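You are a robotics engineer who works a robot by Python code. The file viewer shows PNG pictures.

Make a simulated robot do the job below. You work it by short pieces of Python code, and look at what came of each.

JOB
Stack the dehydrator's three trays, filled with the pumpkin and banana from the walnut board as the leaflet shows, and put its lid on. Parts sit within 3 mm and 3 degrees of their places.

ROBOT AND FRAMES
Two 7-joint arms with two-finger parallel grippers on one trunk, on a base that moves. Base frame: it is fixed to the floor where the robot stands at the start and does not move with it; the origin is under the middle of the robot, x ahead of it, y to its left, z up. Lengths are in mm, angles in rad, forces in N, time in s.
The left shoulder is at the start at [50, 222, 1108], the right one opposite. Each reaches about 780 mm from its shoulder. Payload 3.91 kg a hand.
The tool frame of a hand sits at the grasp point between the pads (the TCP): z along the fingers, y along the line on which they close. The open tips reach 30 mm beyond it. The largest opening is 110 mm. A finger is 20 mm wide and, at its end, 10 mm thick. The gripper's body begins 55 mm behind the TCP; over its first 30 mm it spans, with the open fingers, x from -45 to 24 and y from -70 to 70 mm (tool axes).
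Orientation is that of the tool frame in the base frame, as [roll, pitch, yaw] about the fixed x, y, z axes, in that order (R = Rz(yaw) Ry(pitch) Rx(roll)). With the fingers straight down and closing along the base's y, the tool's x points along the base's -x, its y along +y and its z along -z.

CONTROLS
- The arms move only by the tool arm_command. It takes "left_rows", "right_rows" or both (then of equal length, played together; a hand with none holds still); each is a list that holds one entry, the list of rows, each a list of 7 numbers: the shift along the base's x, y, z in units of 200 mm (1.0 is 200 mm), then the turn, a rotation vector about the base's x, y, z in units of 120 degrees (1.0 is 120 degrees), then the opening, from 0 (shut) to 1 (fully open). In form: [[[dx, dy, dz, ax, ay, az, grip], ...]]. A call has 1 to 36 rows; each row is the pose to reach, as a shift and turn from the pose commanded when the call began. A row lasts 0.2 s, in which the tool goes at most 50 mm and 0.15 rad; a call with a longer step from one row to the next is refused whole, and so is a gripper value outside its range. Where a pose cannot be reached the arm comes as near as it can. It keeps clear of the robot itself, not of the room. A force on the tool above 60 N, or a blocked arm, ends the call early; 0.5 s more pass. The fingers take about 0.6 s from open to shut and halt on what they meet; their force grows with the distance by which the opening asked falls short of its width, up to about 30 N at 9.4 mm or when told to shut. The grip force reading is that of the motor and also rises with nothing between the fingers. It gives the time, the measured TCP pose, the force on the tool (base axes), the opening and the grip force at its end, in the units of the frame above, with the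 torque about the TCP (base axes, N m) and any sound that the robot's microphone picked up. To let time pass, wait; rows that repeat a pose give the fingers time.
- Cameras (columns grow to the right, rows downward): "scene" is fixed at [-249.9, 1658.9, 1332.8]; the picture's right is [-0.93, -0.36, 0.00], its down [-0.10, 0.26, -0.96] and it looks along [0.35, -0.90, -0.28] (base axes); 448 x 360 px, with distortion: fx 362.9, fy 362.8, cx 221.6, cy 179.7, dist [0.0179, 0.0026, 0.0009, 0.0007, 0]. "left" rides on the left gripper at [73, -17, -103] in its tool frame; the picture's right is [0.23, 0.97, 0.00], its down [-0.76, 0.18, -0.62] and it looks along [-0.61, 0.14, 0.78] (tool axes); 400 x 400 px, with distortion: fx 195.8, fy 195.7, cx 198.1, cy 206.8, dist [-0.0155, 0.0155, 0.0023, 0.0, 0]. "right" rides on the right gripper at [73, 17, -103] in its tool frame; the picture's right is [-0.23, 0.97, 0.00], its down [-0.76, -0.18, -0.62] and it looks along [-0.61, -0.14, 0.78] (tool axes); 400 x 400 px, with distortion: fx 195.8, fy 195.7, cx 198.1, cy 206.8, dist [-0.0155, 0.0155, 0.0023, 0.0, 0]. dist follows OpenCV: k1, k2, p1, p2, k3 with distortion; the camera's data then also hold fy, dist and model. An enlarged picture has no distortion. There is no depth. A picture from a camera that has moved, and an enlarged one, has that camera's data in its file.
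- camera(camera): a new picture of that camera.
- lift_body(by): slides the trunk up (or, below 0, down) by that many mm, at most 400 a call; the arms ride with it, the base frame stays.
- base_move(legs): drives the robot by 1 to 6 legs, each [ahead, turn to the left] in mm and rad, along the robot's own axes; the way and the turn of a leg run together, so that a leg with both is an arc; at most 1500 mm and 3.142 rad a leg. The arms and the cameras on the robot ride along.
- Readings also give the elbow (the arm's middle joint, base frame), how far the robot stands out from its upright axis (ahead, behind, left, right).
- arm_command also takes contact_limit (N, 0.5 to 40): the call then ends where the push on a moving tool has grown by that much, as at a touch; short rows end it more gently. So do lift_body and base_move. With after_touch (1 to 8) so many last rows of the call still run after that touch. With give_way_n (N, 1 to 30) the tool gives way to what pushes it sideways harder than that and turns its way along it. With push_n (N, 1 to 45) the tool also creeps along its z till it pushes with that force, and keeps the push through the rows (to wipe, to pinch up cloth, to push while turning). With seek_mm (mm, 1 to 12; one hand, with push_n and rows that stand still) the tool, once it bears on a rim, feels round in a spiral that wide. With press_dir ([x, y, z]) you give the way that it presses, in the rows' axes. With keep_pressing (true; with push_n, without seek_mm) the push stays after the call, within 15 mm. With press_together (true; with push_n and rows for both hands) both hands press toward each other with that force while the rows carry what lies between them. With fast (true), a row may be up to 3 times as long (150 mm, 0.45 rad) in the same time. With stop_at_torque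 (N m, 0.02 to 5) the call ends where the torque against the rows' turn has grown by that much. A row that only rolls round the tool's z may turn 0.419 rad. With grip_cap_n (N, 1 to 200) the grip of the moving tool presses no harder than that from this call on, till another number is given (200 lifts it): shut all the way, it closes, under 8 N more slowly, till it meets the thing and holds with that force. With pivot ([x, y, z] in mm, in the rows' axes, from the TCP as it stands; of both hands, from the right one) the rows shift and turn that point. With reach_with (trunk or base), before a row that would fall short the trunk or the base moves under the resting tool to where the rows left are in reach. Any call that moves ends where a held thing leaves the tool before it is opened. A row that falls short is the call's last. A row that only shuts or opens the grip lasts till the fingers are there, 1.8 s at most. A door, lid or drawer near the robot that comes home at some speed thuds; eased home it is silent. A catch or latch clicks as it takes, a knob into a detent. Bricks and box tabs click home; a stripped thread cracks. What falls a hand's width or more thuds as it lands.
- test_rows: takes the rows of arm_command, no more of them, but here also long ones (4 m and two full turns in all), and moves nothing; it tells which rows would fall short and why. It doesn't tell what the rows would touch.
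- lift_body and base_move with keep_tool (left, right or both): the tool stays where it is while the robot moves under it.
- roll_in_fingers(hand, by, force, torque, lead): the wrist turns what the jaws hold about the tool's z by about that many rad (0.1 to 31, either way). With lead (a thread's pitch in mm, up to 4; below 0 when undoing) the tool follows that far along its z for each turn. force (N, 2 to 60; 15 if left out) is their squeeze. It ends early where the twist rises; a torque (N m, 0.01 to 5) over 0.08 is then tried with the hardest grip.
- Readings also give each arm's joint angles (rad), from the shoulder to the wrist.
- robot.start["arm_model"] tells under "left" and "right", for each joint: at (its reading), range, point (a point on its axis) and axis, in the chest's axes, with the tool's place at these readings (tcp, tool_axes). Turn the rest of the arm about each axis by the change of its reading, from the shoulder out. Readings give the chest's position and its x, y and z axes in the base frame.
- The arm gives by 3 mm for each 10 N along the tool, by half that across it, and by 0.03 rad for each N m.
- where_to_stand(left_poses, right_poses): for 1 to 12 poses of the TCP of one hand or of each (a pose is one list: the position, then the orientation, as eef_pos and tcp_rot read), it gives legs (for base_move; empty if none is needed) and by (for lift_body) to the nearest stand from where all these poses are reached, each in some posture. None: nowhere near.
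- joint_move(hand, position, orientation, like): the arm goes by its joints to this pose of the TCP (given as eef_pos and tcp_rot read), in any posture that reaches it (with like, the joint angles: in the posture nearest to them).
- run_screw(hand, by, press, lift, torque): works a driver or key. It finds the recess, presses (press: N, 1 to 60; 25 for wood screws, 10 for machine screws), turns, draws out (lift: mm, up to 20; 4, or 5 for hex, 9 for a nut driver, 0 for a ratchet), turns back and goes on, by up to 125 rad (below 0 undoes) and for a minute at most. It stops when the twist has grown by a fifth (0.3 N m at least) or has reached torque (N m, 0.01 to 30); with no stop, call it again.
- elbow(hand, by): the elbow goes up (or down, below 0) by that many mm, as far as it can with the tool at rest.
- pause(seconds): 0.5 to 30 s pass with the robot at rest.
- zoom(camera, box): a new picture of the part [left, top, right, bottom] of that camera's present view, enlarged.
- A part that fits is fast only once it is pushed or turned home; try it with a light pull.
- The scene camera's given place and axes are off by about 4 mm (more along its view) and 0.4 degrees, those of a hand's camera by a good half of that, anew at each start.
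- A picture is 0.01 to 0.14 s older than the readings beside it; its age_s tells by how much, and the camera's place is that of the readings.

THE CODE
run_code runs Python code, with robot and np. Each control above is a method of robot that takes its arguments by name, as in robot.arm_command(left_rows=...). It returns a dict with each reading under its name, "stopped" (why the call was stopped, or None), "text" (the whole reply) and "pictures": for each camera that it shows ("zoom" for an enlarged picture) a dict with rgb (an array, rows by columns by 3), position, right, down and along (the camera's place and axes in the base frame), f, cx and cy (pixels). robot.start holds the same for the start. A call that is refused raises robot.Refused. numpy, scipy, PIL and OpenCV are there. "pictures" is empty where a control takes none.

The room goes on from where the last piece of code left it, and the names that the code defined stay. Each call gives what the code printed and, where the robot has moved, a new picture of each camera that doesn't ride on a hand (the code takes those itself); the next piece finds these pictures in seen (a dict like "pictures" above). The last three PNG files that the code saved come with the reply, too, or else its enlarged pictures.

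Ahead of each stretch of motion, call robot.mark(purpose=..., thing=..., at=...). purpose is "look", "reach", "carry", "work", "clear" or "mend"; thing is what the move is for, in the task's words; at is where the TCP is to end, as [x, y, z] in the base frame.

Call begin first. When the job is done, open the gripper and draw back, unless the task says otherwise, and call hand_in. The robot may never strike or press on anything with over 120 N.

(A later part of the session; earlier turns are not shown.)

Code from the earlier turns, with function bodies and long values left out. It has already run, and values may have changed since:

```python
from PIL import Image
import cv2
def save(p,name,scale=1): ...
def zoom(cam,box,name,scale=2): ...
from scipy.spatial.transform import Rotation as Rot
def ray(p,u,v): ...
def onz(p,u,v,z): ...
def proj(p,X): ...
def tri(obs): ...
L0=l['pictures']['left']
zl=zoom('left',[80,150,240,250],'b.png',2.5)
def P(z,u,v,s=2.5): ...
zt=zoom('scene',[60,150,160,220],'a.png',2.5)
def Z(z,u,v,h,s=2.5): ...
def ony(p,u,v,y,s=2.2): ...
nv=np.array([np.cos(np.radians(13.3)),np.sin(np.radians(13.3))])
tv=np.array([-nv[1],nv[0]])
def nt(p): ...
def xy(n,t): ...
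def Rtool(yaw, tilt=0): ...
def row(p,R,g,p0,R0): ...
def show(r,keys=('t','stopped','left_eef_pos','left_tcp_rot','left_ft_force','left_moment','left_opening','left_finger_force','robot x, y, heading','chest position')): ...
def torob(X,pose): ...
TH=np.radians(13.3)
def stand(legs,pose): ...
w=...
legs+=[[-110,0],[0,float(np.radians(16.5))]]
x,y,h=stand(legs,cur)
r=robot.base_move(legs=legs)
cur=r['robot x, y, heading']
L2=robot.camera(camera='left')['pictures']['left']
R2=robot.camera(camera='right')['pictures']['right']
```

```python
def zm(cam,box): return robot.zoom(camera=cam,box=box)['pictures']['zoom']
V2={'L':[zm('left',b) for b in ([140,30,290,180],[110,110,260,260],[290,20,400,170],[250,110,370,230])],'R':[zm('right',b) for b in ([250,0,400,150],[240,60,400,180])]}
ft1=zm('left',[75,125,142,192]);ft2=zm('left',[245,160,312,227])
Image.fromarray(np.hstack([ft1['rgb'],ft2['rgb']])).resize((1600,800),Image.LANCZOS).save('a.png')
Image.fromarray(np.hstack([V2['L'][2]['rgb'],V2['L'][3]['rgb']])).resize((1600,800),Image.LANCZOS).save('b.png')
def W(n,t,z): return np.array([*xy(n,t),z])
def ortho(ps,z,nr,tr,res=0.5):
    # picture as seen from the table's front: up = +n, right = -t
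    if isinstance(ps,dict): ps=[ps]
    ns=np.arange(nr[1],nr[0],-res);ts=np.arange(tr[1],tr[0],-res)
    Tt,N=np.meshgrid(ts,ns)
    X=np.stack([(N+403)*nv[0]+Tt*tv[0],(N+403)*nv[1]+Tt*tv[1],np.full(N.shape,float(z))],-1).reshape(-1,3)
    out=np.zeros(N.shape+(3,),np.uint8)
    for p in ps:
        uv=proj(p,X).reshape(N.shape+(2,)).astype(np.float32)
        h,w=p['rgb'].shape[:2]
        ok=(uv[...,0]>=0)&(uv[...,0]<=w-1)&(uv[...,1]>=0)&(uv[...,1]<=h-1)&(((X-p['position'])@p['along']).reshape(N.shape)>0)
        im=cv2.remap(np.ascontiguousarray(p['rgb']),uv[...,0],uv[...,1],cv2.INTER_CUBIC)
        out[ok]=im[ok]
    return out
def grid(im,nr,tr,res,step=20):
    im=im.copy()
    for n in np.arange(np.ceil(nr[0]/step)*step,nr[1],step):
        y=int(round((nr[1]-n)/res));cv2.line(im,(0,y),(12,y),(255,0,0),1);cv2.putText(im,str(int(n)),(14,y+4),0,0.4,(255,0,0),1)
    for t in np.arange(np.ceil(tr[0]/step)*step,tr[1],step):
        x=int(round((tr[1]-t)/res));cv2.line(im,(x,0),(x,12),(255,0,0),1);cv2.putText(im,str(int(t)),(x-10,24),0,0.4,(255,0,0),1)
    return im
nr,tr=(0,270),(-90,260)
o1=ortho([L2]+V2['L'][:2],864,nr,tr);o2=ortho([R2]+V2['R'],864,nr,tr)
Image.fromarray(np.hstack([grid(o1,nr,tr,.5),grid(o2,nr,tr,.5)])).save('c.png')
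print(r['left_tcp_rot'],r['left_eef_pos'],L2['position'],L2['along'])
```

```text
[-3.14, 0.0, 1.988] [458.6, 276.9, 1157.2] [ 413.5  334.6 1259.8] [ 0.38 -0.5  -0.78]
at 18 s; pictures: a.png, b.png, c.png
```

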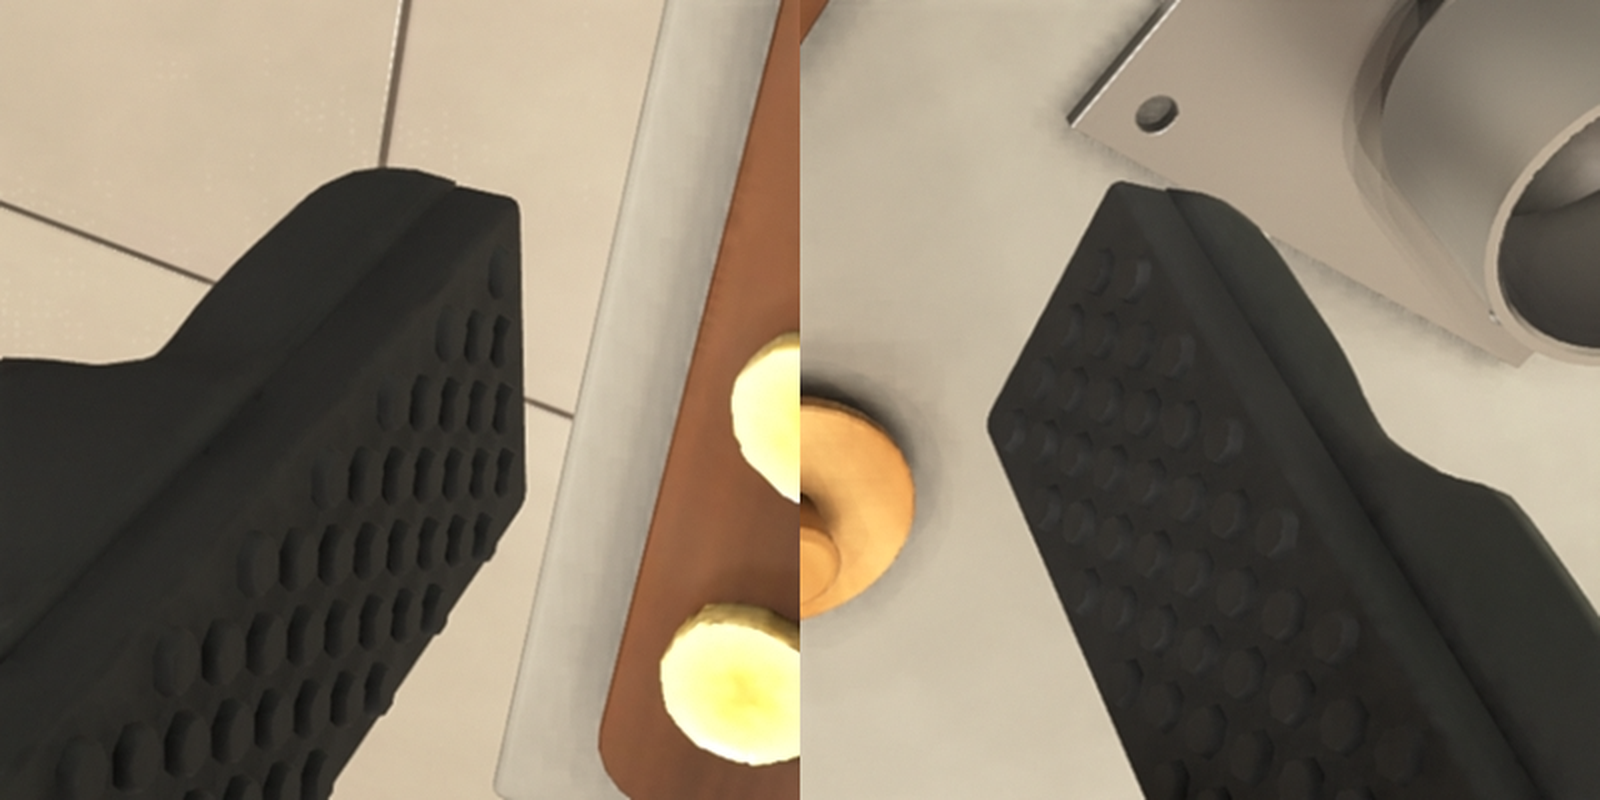

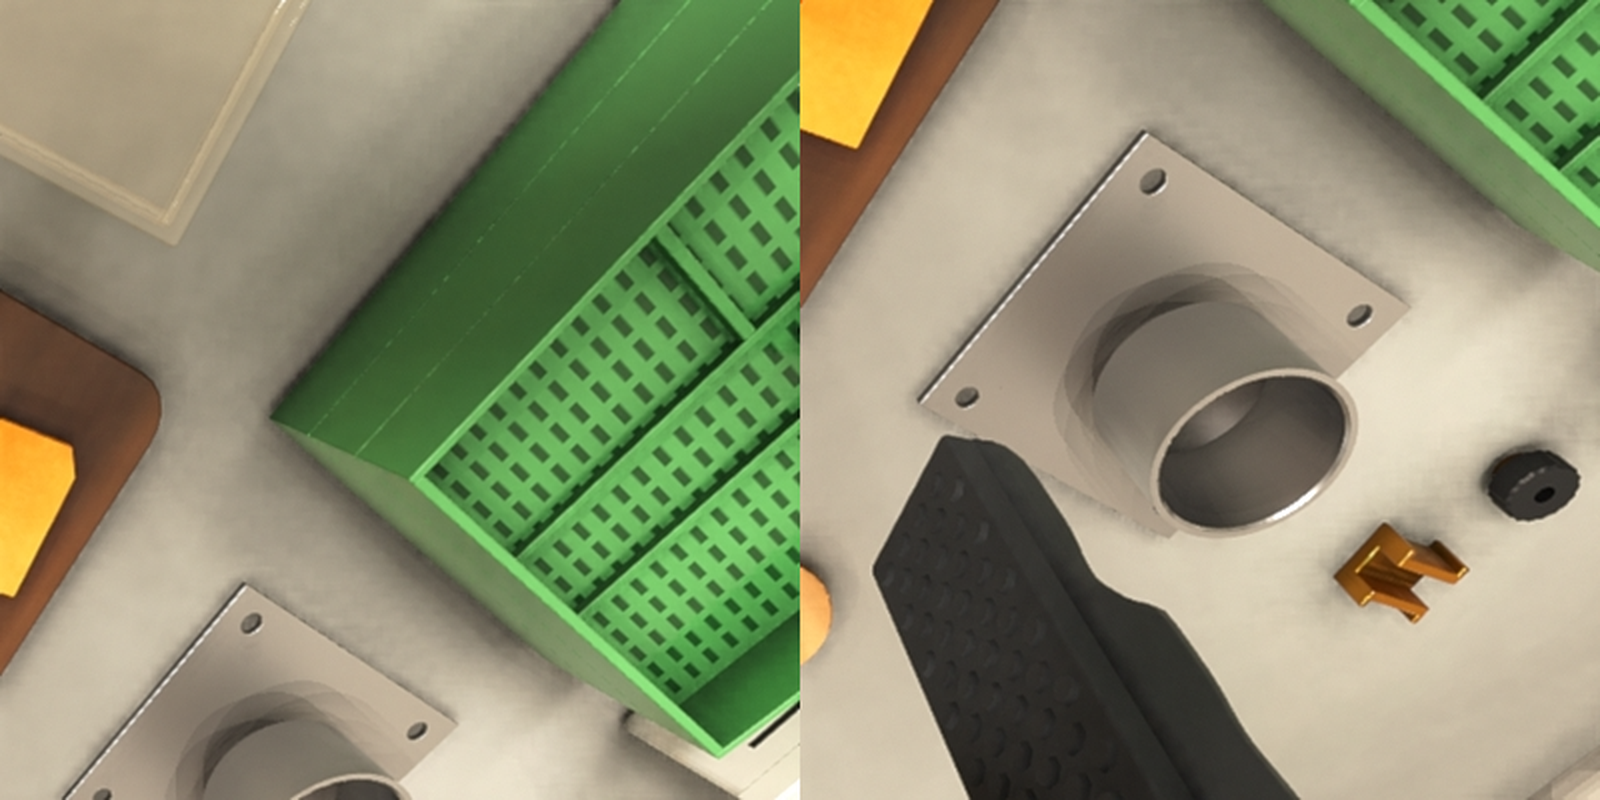

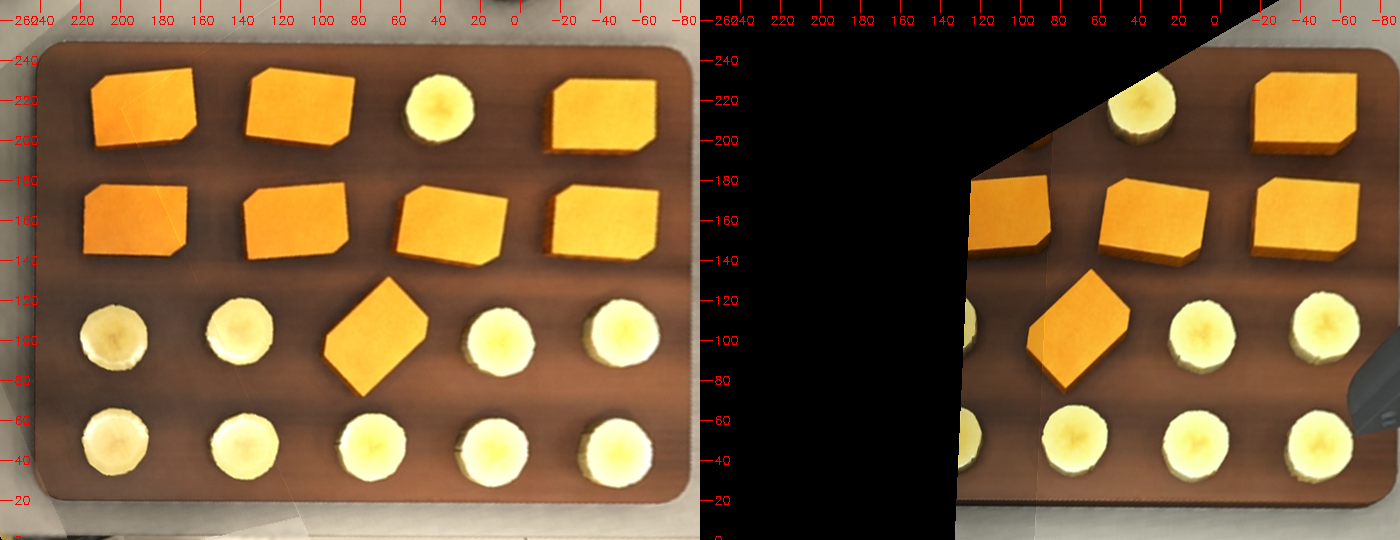

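```python
def camT(p): return np.array(p['position'],float),np.stack([p['right'],p['down'],p['along']],1)
def toolT(r,h='left'): return np.array(r[h+'_eef_pos'],float),Rot.from_euler('xyz',r[h+'_tcp_rot']).as_matrix()
for p,rr in ((L0,robot.start),(L2,r),(ft1,r)):
    c,Rc=camT(p);t_,Rt=toolT(rr)
    print(Rt.T@(c-t_),np.round(Rt.T@Rc,4).T.tolist())
t_,Rt=toolT(r)
for p,pts,obs in ((ft1,[(10,-55,30),(-10,-55,30)],[(519,199),(526,500)]),(ft2,[(10,55,30),(-10,55,30)],[(315,181),(186,425)])):
    for q,o in zip(pts,obs):
        oo,d=ray(*P(p,*o,2)); oo=Rt.T@(oo-t_);d=Rt.T@d
        print(q,(proj(p,t_+Rt@np.array(q))[0]+.5)*2-.5,o, oo+d*(30-oo[2])/d[2])
# outer profile of fingers, on plane x=10
for p,obs in ((ft1,[(455,183),(385,168),(320,186),(160,355),(60,362),(0,357)]),(ft2,[(368,188),(420,198),(470,240),(590,440),(650,475),(710,497),(800,620)])):
    for o in obs:
        oo,d=ray(*P(p,*o,2)); oo=Rt.T@(oo-t_);d=Rt.T@d
        print(o,oo+d*(10-oo[0])/d[0])
print(robot.camera(camera='left').keys())
zl2=V2['L'][2]
print('tray corners',[nt(Z(zl2,u,v,936,2)) for u,v in [(412,479),(722,757)]],nt(Z(zl2,272,417,844,2)), 'base foot',nt(Z(zl2,628,722,842,2)))
```

```text
[  74.19  -16.9  -102.89] [[0.2271, 0.9739, -0.0018], [-0.7626, 0.1767, -0.6223], [-0.6057, 0.1427, 0.7828]]
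[  71.03  -18.01 -102.57] [[0.2261, 0.9742, -0.0038], [-0.7627, 0.1746, -0.6229], [-0.6061, 0.1436, 0.7824]]
[  71.03  -18.01 -102.57] [[0.2261, 0.9742, -0.0038], [-0.7627, 0.1746, -0.6229], [-0.6061, 0.1436, 0.7824]]
(10, -55, 30) [603.63 250.  ] (519, 199) [ 12.   -59.77  30.  ]
(-10, -55, 30) [603.38 548.82] (526, 500) [ -7.57 -59.75  30.  ]
(10, 55, 30) [316.78 203.41] (315, 181) [11.5  54.13 30.  ]
(-10, 55, 30) [187.89 446.5 ] (186, 425) [-8.31 54.08 30.  ]
(455, 183) [ 10.   -64.97  34.8 ]
(385, 168) [ 10.   -68.96  34.78]
(320, 186) [ 10.   -71.07  30.46]
(160, 355) [ 10.   -70.21   7.28]
(60, 362) [ 10.   -73.74   4.63]
(0, 357) [ 10.   -76.18   3.96]
(368, 188) [10.   60.02 34.03]
(420, 198) [10.   63.89 34.21]
(470, 240) [10.   65.75 29.43]
(590, 440) [10.   64.57  6.5 ]
(650, 475) [10.   67.24  3.9 ]
(710, 497) [10.   70.54  2.79]
(800, 620) [10.   70.67 -8.08]
dict_keys(['stopped', 'text', 'taken', 'pictures'])
tray corners [array([292.4 , 249.84]), array([456.45, 228.07])] [292.27 250.35] base foot [514.56 222.07]
at 18 s; pictures: none, as the robot has not moved
```

```python
r=robot.pause(seconds=0.5);print(r['text'])
p=robot.camera(camera='left')['pictures']['left']
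c,Rc=camT(p);t_,Rt=toolT(r)
print(c,Rt.T@(c-t_),np.round(Rt.T@Rc,4).T.tolist())
print(np.abs(p['rgb'].astype(int)-L2['rgb']).mean())
```

```text
t: 18.3
left_eef_pos: [458.8, 277.2, 1157.3]
left_tcp_rot: [-3.14, 0.0, 1.988]
left_ft_force: [-0.1, 0.3, -1.2]
left_mean force: [0.42, -0.05, -0.17]
left_moment: [0.02, 0.01, 0.01]
left_opening: 110.1
left_finger_force: 0.0
left_joint angles: [0.281, 2.239, 0.475, 2.215, -0.578, 1.686, -2.363]
left_elbow: [550.9, 542.3, 1298.1]
right_eef_pos: [306.7, 84.1, 1129.7]
right_tcp_rot: [3.141, 0.0, 1.987]
right_ft_force: [-0.4, -0.3, -0.7]
right_mean force: [-0.07, -0.4, 0.11]
right_moment: [0.01, 0.02, 0.01]
right_opening: 110.0
right_finger_force: 0.0
right_joint angles: [2.059, 0.12, -1.405, 1.56, -1.077, 1.777, -1.607]
right_elbow: [38.6, -3.1, 1250.8]
trunk travel left (down, up): [-350.0, 132.0]
robot x, y, heading: [129.8, 377.3, -1.156]
stands out: [389.0, 293.0, 524.0, 294.0]
chest position: [132.2, 377.7, 1107.8]
chest axes: [[0.4043, -0.9146, 0.0], [0.9146, 0.4043, 0.0], [0.0, 0.0, 1.0]]
stops so far: 1
[ 413.6  335.  1259.8] [  71.16  -18.07 -102.47] [[0.2263, 0.9741, -0.0038], [-0.7625, 0.1747, -0.623], [-0.6061, 0.1438, 0.7823]]
5.686952083333333
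at 18 s; pictures: scene
```

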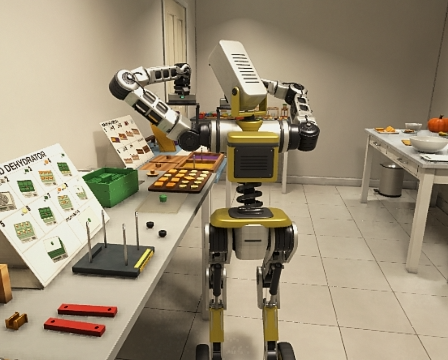

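```python
from scipy.spatial.transform import Slerp
from scipy.interpolate import PchipInterpolator
state={'r':r}
def pose(h='left'):
    rr=state['r'];return np.array(rr[h+'_eef_pos'],float),Rot.from_euler('xyz',rr[h+'_tcp_rot'])
def RT(psi,tilt=0,lean=0):
    # psi (deg, from table normal): where the camera looks; tilt about closing axis; lean: fingers swung towards +n
    return Rot.from_rotvec(np.radians(-lean)*np.array([*tv,0]))*Rtool(TH+np.radians(psi),np.radians(tilt))
def plan(wps,h='left',vmax=44,wmax=0.135,g0=None,nmin=2,N=None,ease=0.22):
    # wps: list of (pos,Rot,grip mm); smooth curve through them
    p0,R0=pose(h)
    g0=state.get('g_'+h,110) if g0 is None else g0
    Pp=[p0]+[np.array(w[0],float) for w in wps];Rs=[R0]+[w[1] for w in wps];G=[g0]+[w[2] for w in wps]
    rv=[np.zeros(3)]
    for R in Rs[1:]:
        v=(R*R0.inv()).as_rotvec();a=np.linalg.norm(v)
        if a>1e-6:
            v2=v*(a-2*np.pi)/a
            if np.linalg.norm(v2-rv[-1])<np.linalg.norm(v-rv[-1]): v=v2
        rv.append(v)
    seg=[max(np.linalg.norm(Pp[i+1]-Pp[i])/vmax,np.linalg.norm(rv[i+1]-rv[i])/wmax,0.05) for i in range(len(wps))]
    s_=np.r_[0,np.cumsum(seg)]
    f=PchipInterpolator(s_,np.c_[np.array(Pp),np.array(rv),G])
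    ss=np.linspace(0,s_[-1],600);Y=f(ss)
    c=np.maximum(np.maximum(np.linalg.norm(np.diff(Y[:,:3],axis=0),axis=1)/vmax,np.linalg.norm(np.diff(Y[:,3:6],axis=0),axis=1)/wmax),1e-6)
    C=np.r_[0,np.cumsum(c)];L=C[-1]
    n=N or max(nmin,int(np.ceil(L+2)))
    ta=min(2.0,n/2);vv=L/(n-ta);k=np.arange(1,n+1,dtype=float)
    d=np.where(k<ta,vv*k**2/(2*ta),np.where(k>n-ta,L-vv*(n-k)**2/(2*ta),vv*(k-ta/2)))
    Y=f(np.interp(d,C,ss))
    return [list(map(float,np.r_[(y[:3]-p0)/200,y[3:6]/np.radians(120),np.clip(y[6]/110,0,1)])) for y in Y]
def do(rows,h='left',**kw):
    rr=robot.arm_command(**{h+'_rows':[rows]},**kw);state['r']=rr;state['g_'+h]=rows[-1][6]*110
    rep(rr,h);return rr
def rep(rr,h='left'):
    p=np.array(rr[h+'_eef_pos']);R=Rot.from_euler('xyz',rr[h+'_tcp_rot']).as_matrix()
    psi=np.degrees(np.arctan2(-R[1,0],-R[0,0])-TH)
    print('t',rr['t'],'ntz',np.round([*nt(p),p[2]],1),'psi %.1f'%psi,'zdir',np.round(np.degrees([R[:2,2]@nv,R[:2,2]@tv]),1),'F',rr[h+'_ft_force'],rr.get(h+'_mean force',''),'open',rr[h+'_opening'],rr[h+'_finger_force'],'chest z',rr['chest position'][2],'q',np.round(rr[h+'_joint angles'],2).tolist(),'elbow',np.round([*nt(np.array(rr[h+'_elbow'])),rr[h+'_elbow'][2]]),'STOP' if rr['stopped'] else '',rr['stopped'] or '')
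    ex=[ln for ln in rr['text'].split('\n') if not any(ln.startswith(k) for k in ('t:','left_','right_','trunk travel','robot x','stands out','chest','stops so far'))]
    if ex: print('  >>',ex)
def tag(p,rr): p['tcp']=toolT(rr);return p
for p in [L2,ft1,ft2]+V2['L']: tag(p,r)
for p in (L0,zl): tag(p,robot.start)
rowsL=plan([(W(420,300,1130),RT(-5),80)])
pr,Rr=pose('right')
rowsR=plan([(pr+np.array([*(-160*nv+30*tv),0]),Rr,110)],h='right',N=len(rowsL))
print(len(rowsL),robot.test_rows(left_rows=[rowsL],right_rows=[rowsR])['text'])
robot.mark(purpose='reach',thing='first tray',at=list(W(388,342,946)))
rr=robot.arm_command(left_rows=[rowsL],right_rows=[rowsR]);state['r']=rr;state['g_left']=80;rep(rr);rep(rr,'right')
def cam(): return tag(robot.camera(camera='left')['pictures']['left'],state['r'])
def zl_(box): return tag(zm('left',box),state['r'])
L3=cam();save(L3,'l.png',2.5)
c,Rc=camT(L3);t_,Rt=L3['tcp'];print(Rt.T@(c-t_),np.round(Rt.T@Rc,4).T.tolist())
```

```text
12 every row is in reach
t 21.2 ntz [ 419.7  300.6 1130.2] psi -5.0 zdir [-0.3  0.2] F [-0.5, 0.4, -0.1]  open 79.9 0.0 chest z 1109.7 q [0.89, 2.32, -0.75, 1.6, -1.1, 1.82, -2.31] elbow [ 237.  507. 1240.]  
  >> ["left joints allow a turn about the tool's z of: [0.698, -5.411]", "right joints allow a turn about the tool's z of: [5.061, -1.571]"]
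t 21.2 ntz [-244.7   40.6 1129. ] psi -79.5 zdir [0. 0.] F [0.2, -1.4, 0.9]  open 110.0 0.0 chest z 1109.7 q [2.12, 0.66, -1.36, 2.08, -0.91, 1.8, -1.59] elbow [-525.   11. 1243.]  
  >> ["left joints allow a turn about the tool's z of: [0.698, -5.411]", "right joints allow a turn about the tool's z of: [5.061, -1.571]"]
[  73.41  -17.92 -103.3 ] [[0.2274, 0.9738, -0.0016], [-0.7614, 0.1768, -0.6237], [-0.6071, 0.143, 0.7817]]
at 21 s; pictures: scene, l.png
```

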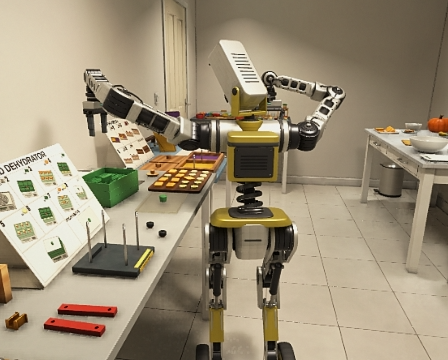

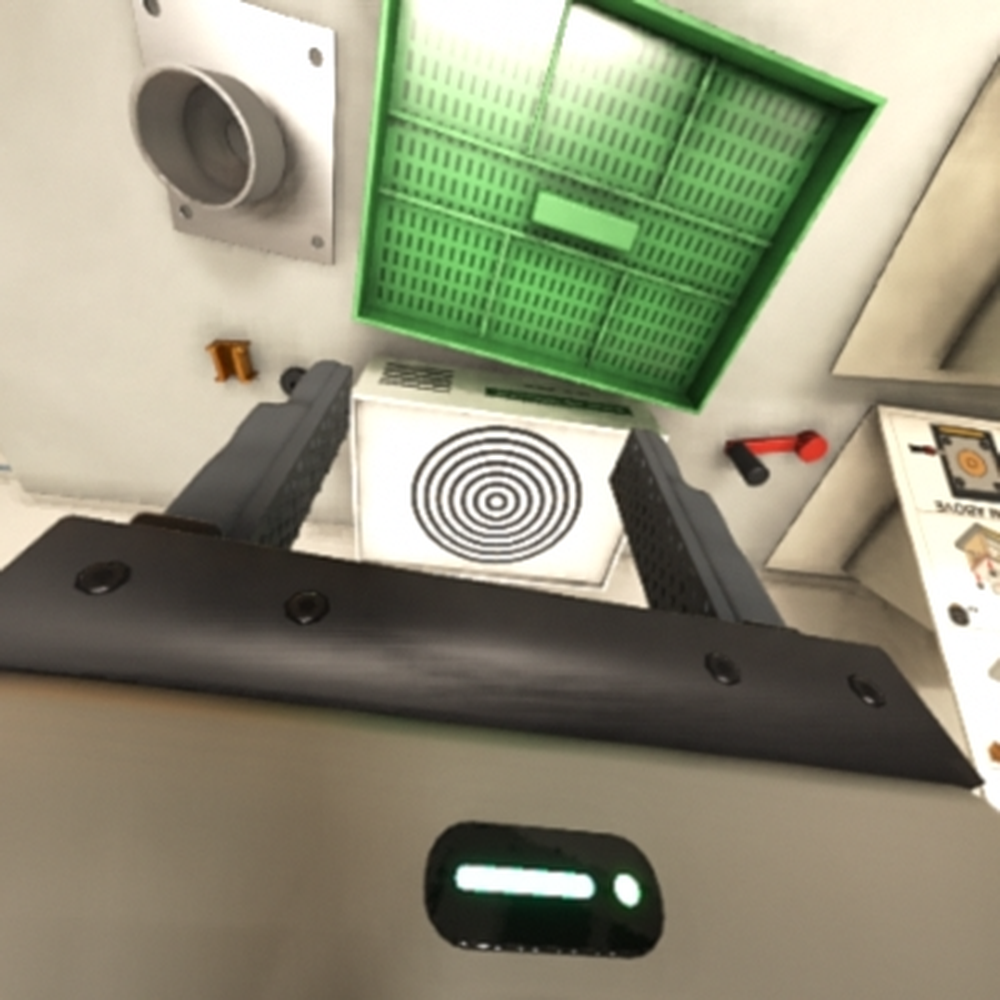

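```python
def mont(ps,name,cols=2,scale=2):
    ims=[cv2.resize(p['rgb'] if isinstance(p,dict) else p,None,fx=scale,fy=scale,interpolation=cv2.INTER_CUBIC) for p in ps]
    while len(ims)%cols: ims.append(np.zeros_like(ims[0]))
    Image.fromarray(np.vstack([np.hstack(ims[i:i+cols]) for i in range(0,len(ims),cols)])).save(name)
V3={'b':[zl_(b) for b in ([125,115,192,182],[220,135,287,202],[125,175,192,242],[205,180,272,247])],'ring':zl_([160,160,240,240]),'h':zl_([200,55,267,122]),'t':[zl_(b) for b in ([135,0,255,120],[240,20,360,140],[135,60,255,180],[210,60,330,180])],'hop':zl_([40,0,160,120]),'nl':zl_([295,10,362,77])}
mont(V3['b'][:2],'a.png');mont(V3['b'][2:],'b.png');mont([V3['h'],V3['nl']],'c.png')
```

```text
at 21 s; pictures: a.png, b.png, c.png
```

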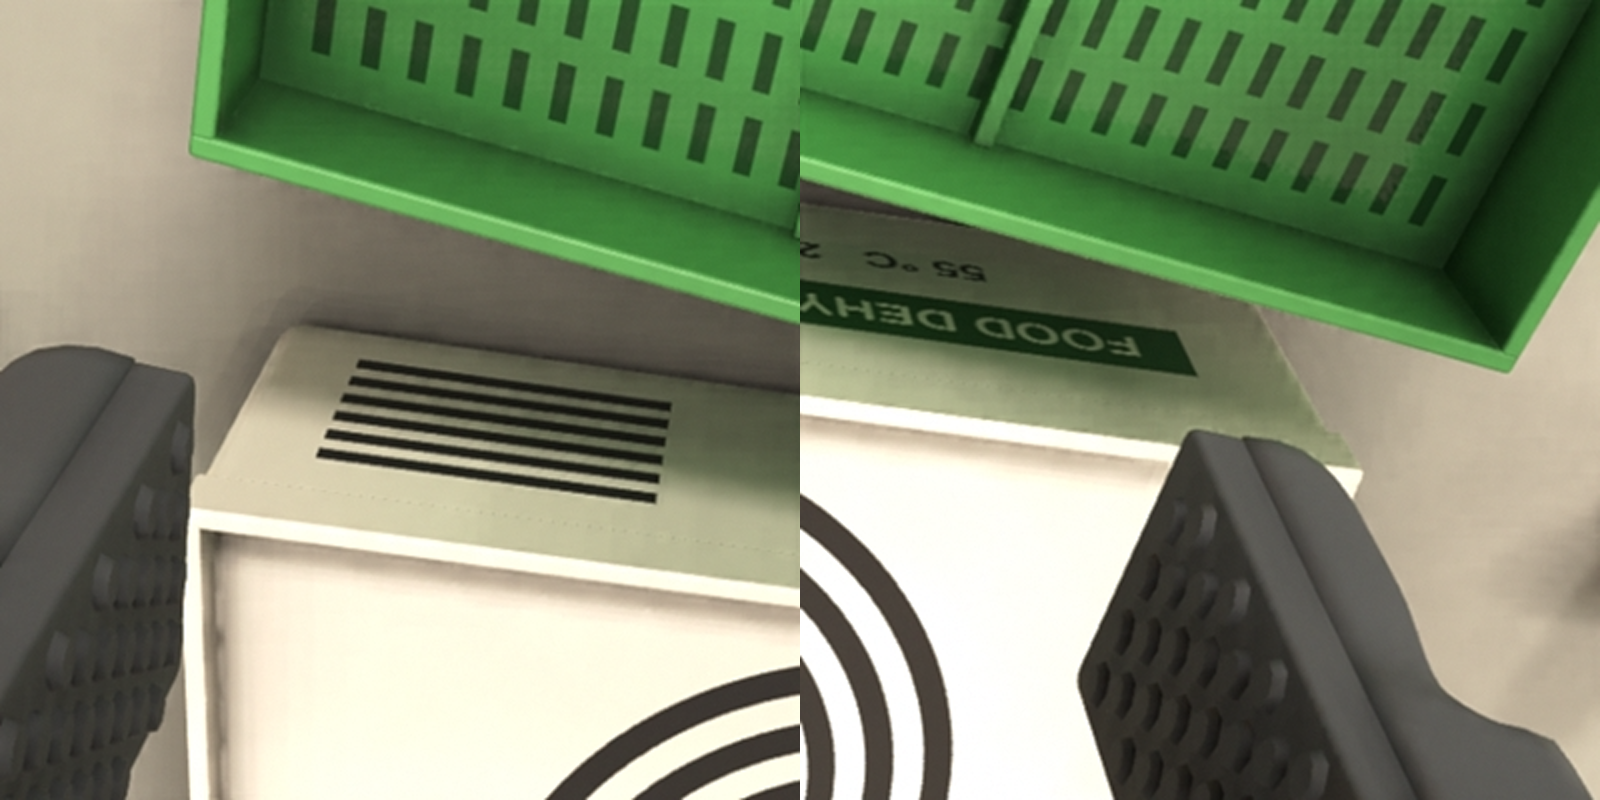

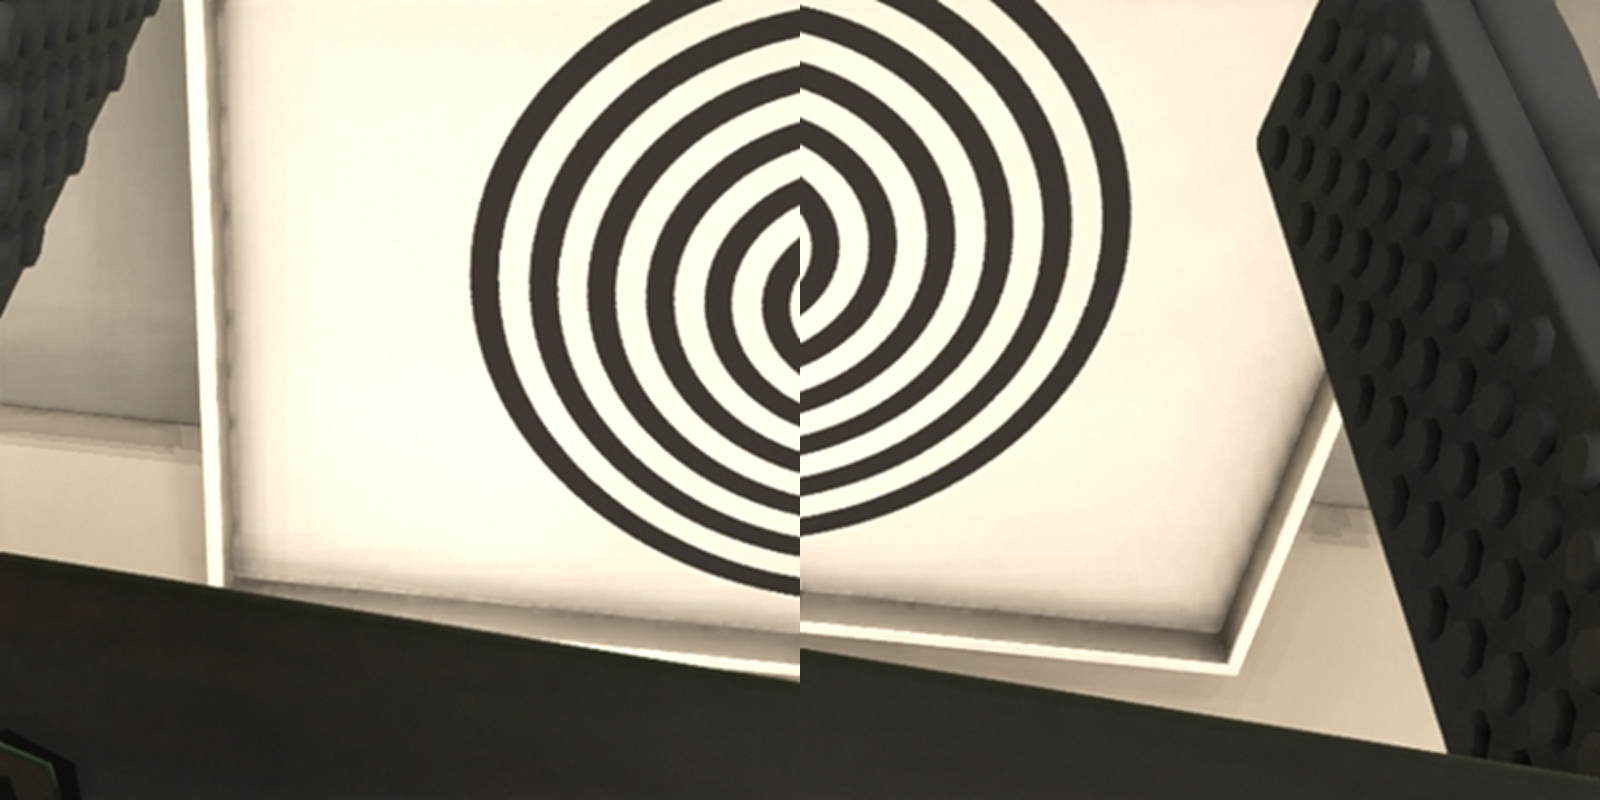

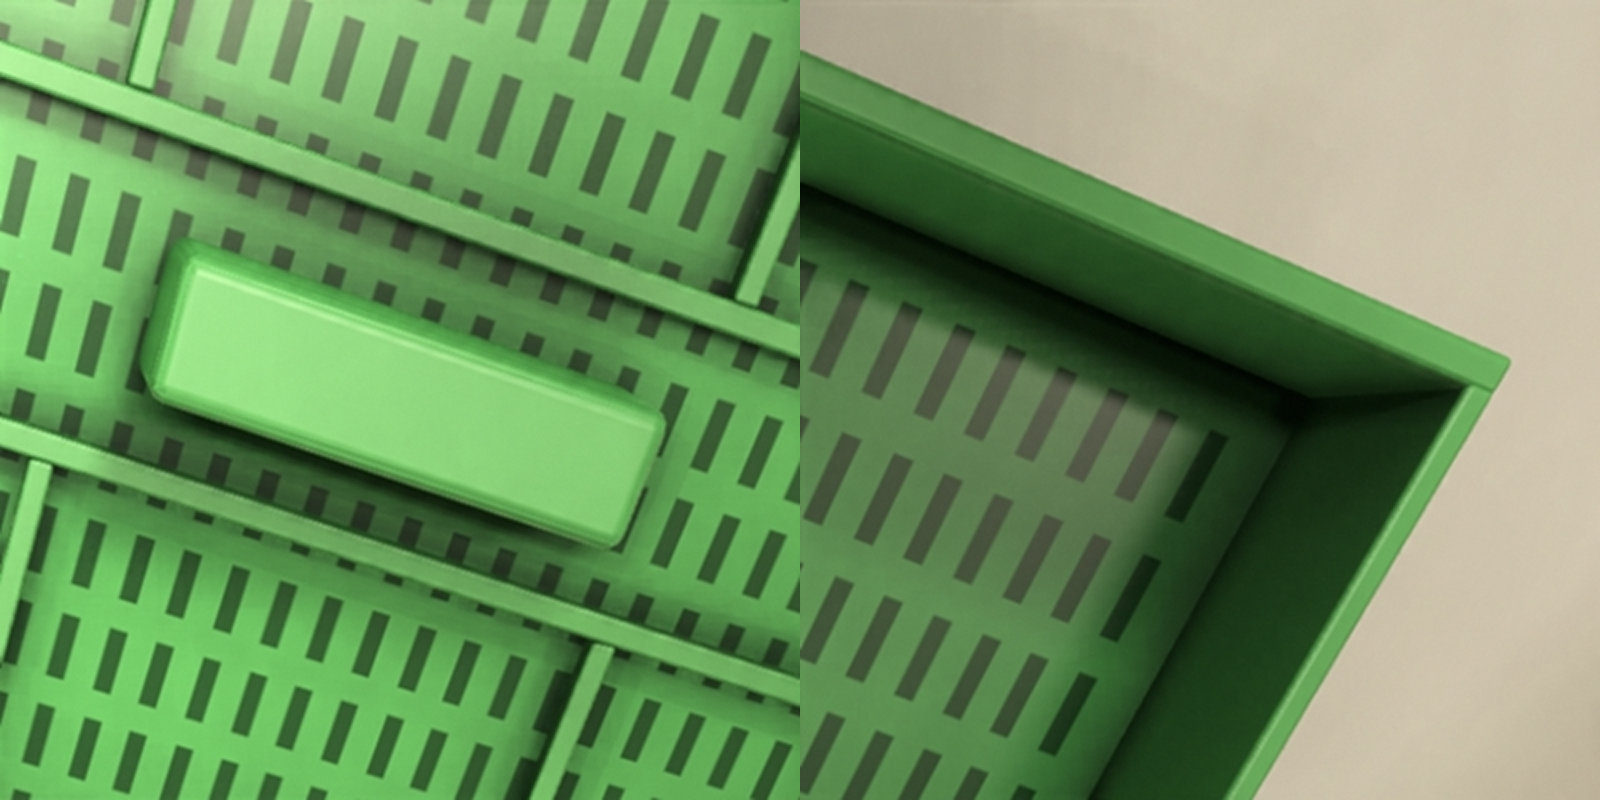

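```python
MT={'c':np.array([73.,-17,-103]),'R':np.array([[0.2270,0.9739,-0.0025],[-0.7622,0.1760,-0.6229],[-0.6063,0.1431,0.7823]]).T}
u_,_,v_=np.linalg.svd(MT['R']);MT['R']=u_@v_
MT0={k:v.copy() for k,v in MT.items()}
def fix(p,M=None):
    M=M or MT
    if 'tcp' not in p: return p
    t_,Rt=p['tcp'];q=dict(p);Rc=Rt@M['R'];q['position']=t_+Rt@M['c'];q['right'],q['down'],q['along']=Rc.T;return q
def N3(X): return np.array([*nt(X),X[2]])
def Q(p,u,v,h,s=2): return nt(Z(fix(p),u,v,h,s))
def TR(*obs): 
    X,e=tri([P(fix(p),u,v,s) for p,u,v,s in obs]);return N3(X),e
b=V3['b']
print('tray far-right',TR((b[0],190,153,2),(zl2,722,757,2)))
print('tray near-left',TR((V3['nl'],711,361,2),(zt,547,436,2.5)))
print('tray far-right w scene',TR((b[0],190,153,2),(zl2,722,757,2),(zt,499,246,2.5)))
for h in (935,938,941):
    c=[Q(b[0],190,153,h),Q(b[1],708,373,h),Q(V3['nl'],711,361,h)]
    print(h,c,np.linalg.norm(c[0]-c[1]),np.linalg.norm(c[1]-c[2]),'centre',(c[0]+c[2])/2,'yaw',np.degrees(np.arctan2(-(c[1]-c[0])[0],(c[1]-c[0])[1])),np.degrees(np.arctan2((c[1]-c[2])[1],(c[1]-c[2])[0])))
    print('  inner',Q(b[0],216,137,h),Q(b[1],700,351,h),Q(V3['nl'],670,386,h))
    print('  handle',[Q(V3['h'],u,v,h-2) for u,v in [(192,265),(660,418),(614,543),(154,392)]])
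for h in (908,911,914): print('floor',h,Q(b[0],260,77,h),Q(b[1],645,268,h),Q(V3['nl'],510,399,h))
for h in (915,920,925):
    c=[Q(b[0],186,506,h),Q(b[1],564,470,h),Q(b[3],438,675,h)]
    print('base',h,c,np.linalg.norm(c[0]-c[1]),np.linalg.norm(c[1]-c[2]),'centre',(c[0]+c[2])/2,'yaw',np.degrees(np.arctan2(-(c[1]-c[0])[0],(c[1]-c[0])[1])),np.degrees(np.arctan2((c[2]-c[1])[1],(c[2]-c[1])[0])),'inner',Q(b[0],200,528,h),Q(b[3],426,661,h))
print('base corner w scene',TR((b[0],186,506,2),(zt,374,280,2.5)))
mont([V3['ring'],V3['hop']],'a.png')
```

```text
tray far-right (array([435.28, 228.  , 956.12]), [2.9, 2.9])
tray near-left (array([313.01, 467.68, 942.78]), [3.8, 3.8])
tray far-right w scene (array([443.73, 227.09, 943.64]), [6.0, 4.6, 3.0])
935 [array([443.16, 220.18]), array([474.32, 447.94]), array([308.65, 470.6 ])] 229.88611985431763 167.21776229009706 centre [375.9  345.39] yaw -7.790809142548494 -7.787370923938338
  inner [440.78 223.43] [471.25 445.48] [310.93 467.78]
  handle [array([366.21, 317.86]), array([372.94, 373.02]), array([385.79, 371.76]), array([378.46, 315.98])]
938 [array([442.18, 220.87]), array([473.03, 446.35]), array([309.02, 468.78])] 227.57572185321595 165.53719286733858 centre [375.6  344.83] yaw -7.790809142548496 -7.787370923938335
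  inner [439.82 224.09] [469.99 443.91] [311.29 465.99]
  handle [array([366.  , 317.58]), array([372.67, 372.19]), array([385.39, 370.94]), array([378.14, 315.72])]
941 [array([441.21, 221.57]), array([471.74, 444.76]), array([309.4 , 466.96])] 225.26532385211428 163.85662344458035 centre [375.3  344.27] yaw -7.790809142548498 -7.787370923938321
  inner [438.87 224.76] [468.73 442.35] [311.64 464.2 ]
  handle [array([365.8 , 317.29]), array([372.4 , 371.35]), array([385.  , 370.12]), array([377.81, 315.45])]
floor 908 [440.78 223.46] [470.85 446.08] [311.18 467.49]
floor 911 [439.91 224.07] [469.7  444.64] [311.5  465.85]
floor 914 [439.03 224.68] [468.54 443.2 ] [311.82 464.21]
base 915 [array([500.09, 212.99]), array([501.7, 442.9]), array([669.12, 441.97])] 229.90875724257046 167.42411634771406 centre [584.61 327.48] yaw -0.4009792632919293 -0.31594855064961486 inner [503.28 214.88] [665.56 438.51]
base 920 [array([497.67, 214.2 ]), array([499.26, 440.49]), array([664.05, 439.58])] 226.29953693290489 164.7958105437188 centre [580.86 326.89] yaw -0.4009792632919644 -0.3159485506496452 inner [500.81 216.06] [660.54 436.17]
base 925 [array([495.25, 215.4 ]), array([496.81, 438.08]), array([658.98, 437.19])] 222.6903166232391 162.16750473972346 centre [577.12 326.29] yaw -0.40097926329197175 -0.31594855064961647 inner [498.35 217.23] [655.52 433.84]
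base corner w scene (array([500.76, 215.61, 921.5 ]), [3.7, 3.7])
at 21 s; pictures: a.png
```

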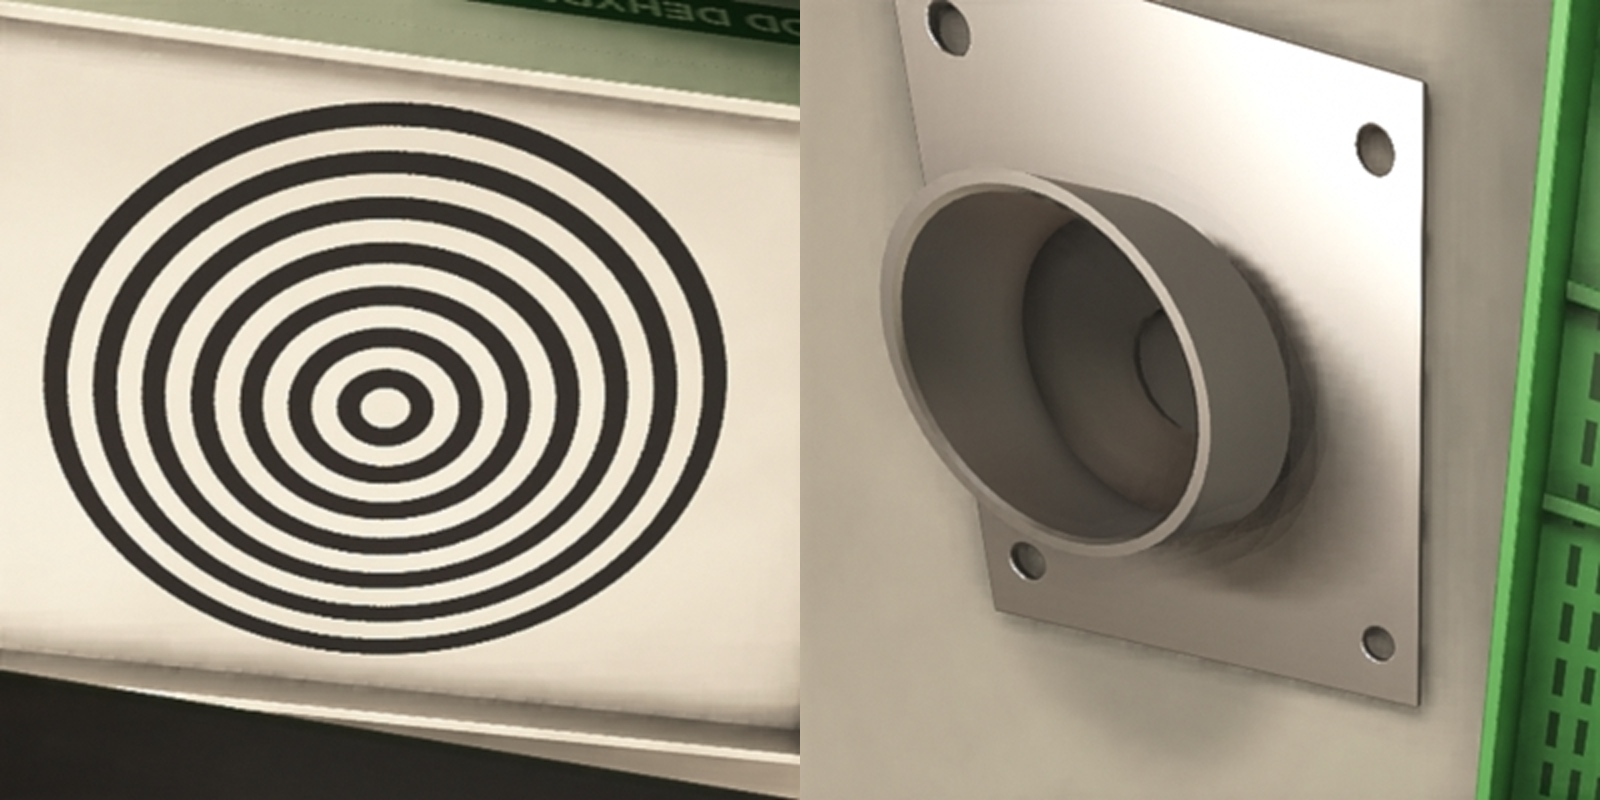

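```python
rows=plan([(W(381,343,1010),RT(82.3),44)])
print(len(rows),robot.test_rows(left_rows=[rows])['text'])
rr=do(rows)
L4=cam();save(L4,'l.png',2.5)
c,Rc=camT(L4);t_,Rt=L4['tcp'];print(Rt.T@(c-t_),np.round(Rt.T@Rc,4).T.tolist())
```

```text
14 every row is in reach
t 24.6 ntz [ 380.3  341.8 1009.2] psi 82.2 zdir [ 0.1 -0. ] F [0.5, -0.3, -0.4]  open 43.9 0.1 chest z 1109.6 q [1.17, 2.49, -1.21, 1.99, -1.24, 1.53, -0.76] elbow [ 195.  564. 1202.]  
  >> ["left joints allow a turn about the tool's z of: [2.269, -3.84]"]
[  71.77  -16.38 -103.96] [[0.2283, 0.9735, 0.001], [-0.7614, 0.1792, -0.6232], [-0.6068, 0.1415, 0.7821]]
at 25 s; pictures: scene, l.png
```

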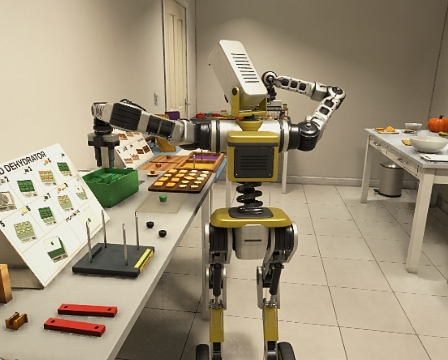

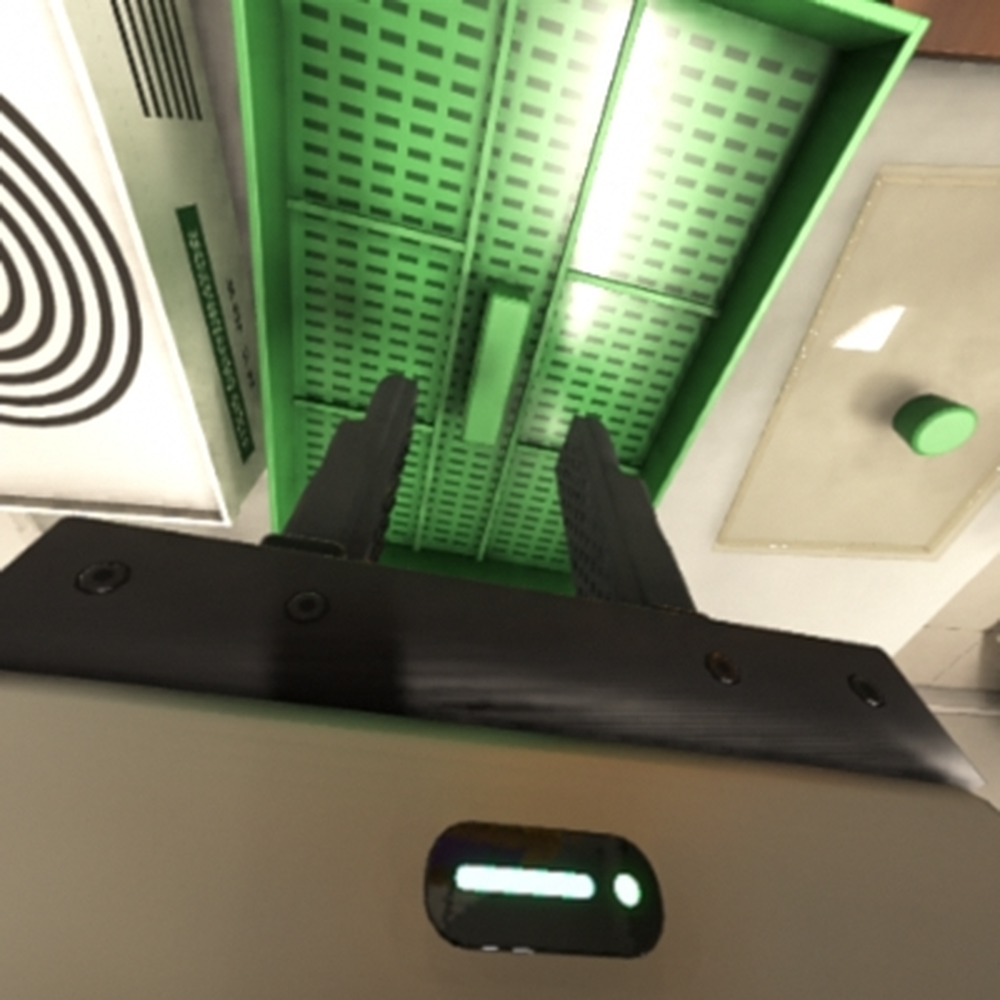

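```python
V4=[zl_(b) for b in ([165,110,235,180],[318,0,385,67],[30,0,100,70],[50,150,120,220],[145,135,245,235],[100,60,200,160],[205,90,305,190],[320,130,400,230])]
mont(V4[:2],'a.png');mont(V4[2:4],'b.png');mont(V4[4:6],'c.png')
```

```text
at 25 s; pictures: a.png, b.png, c.png
```

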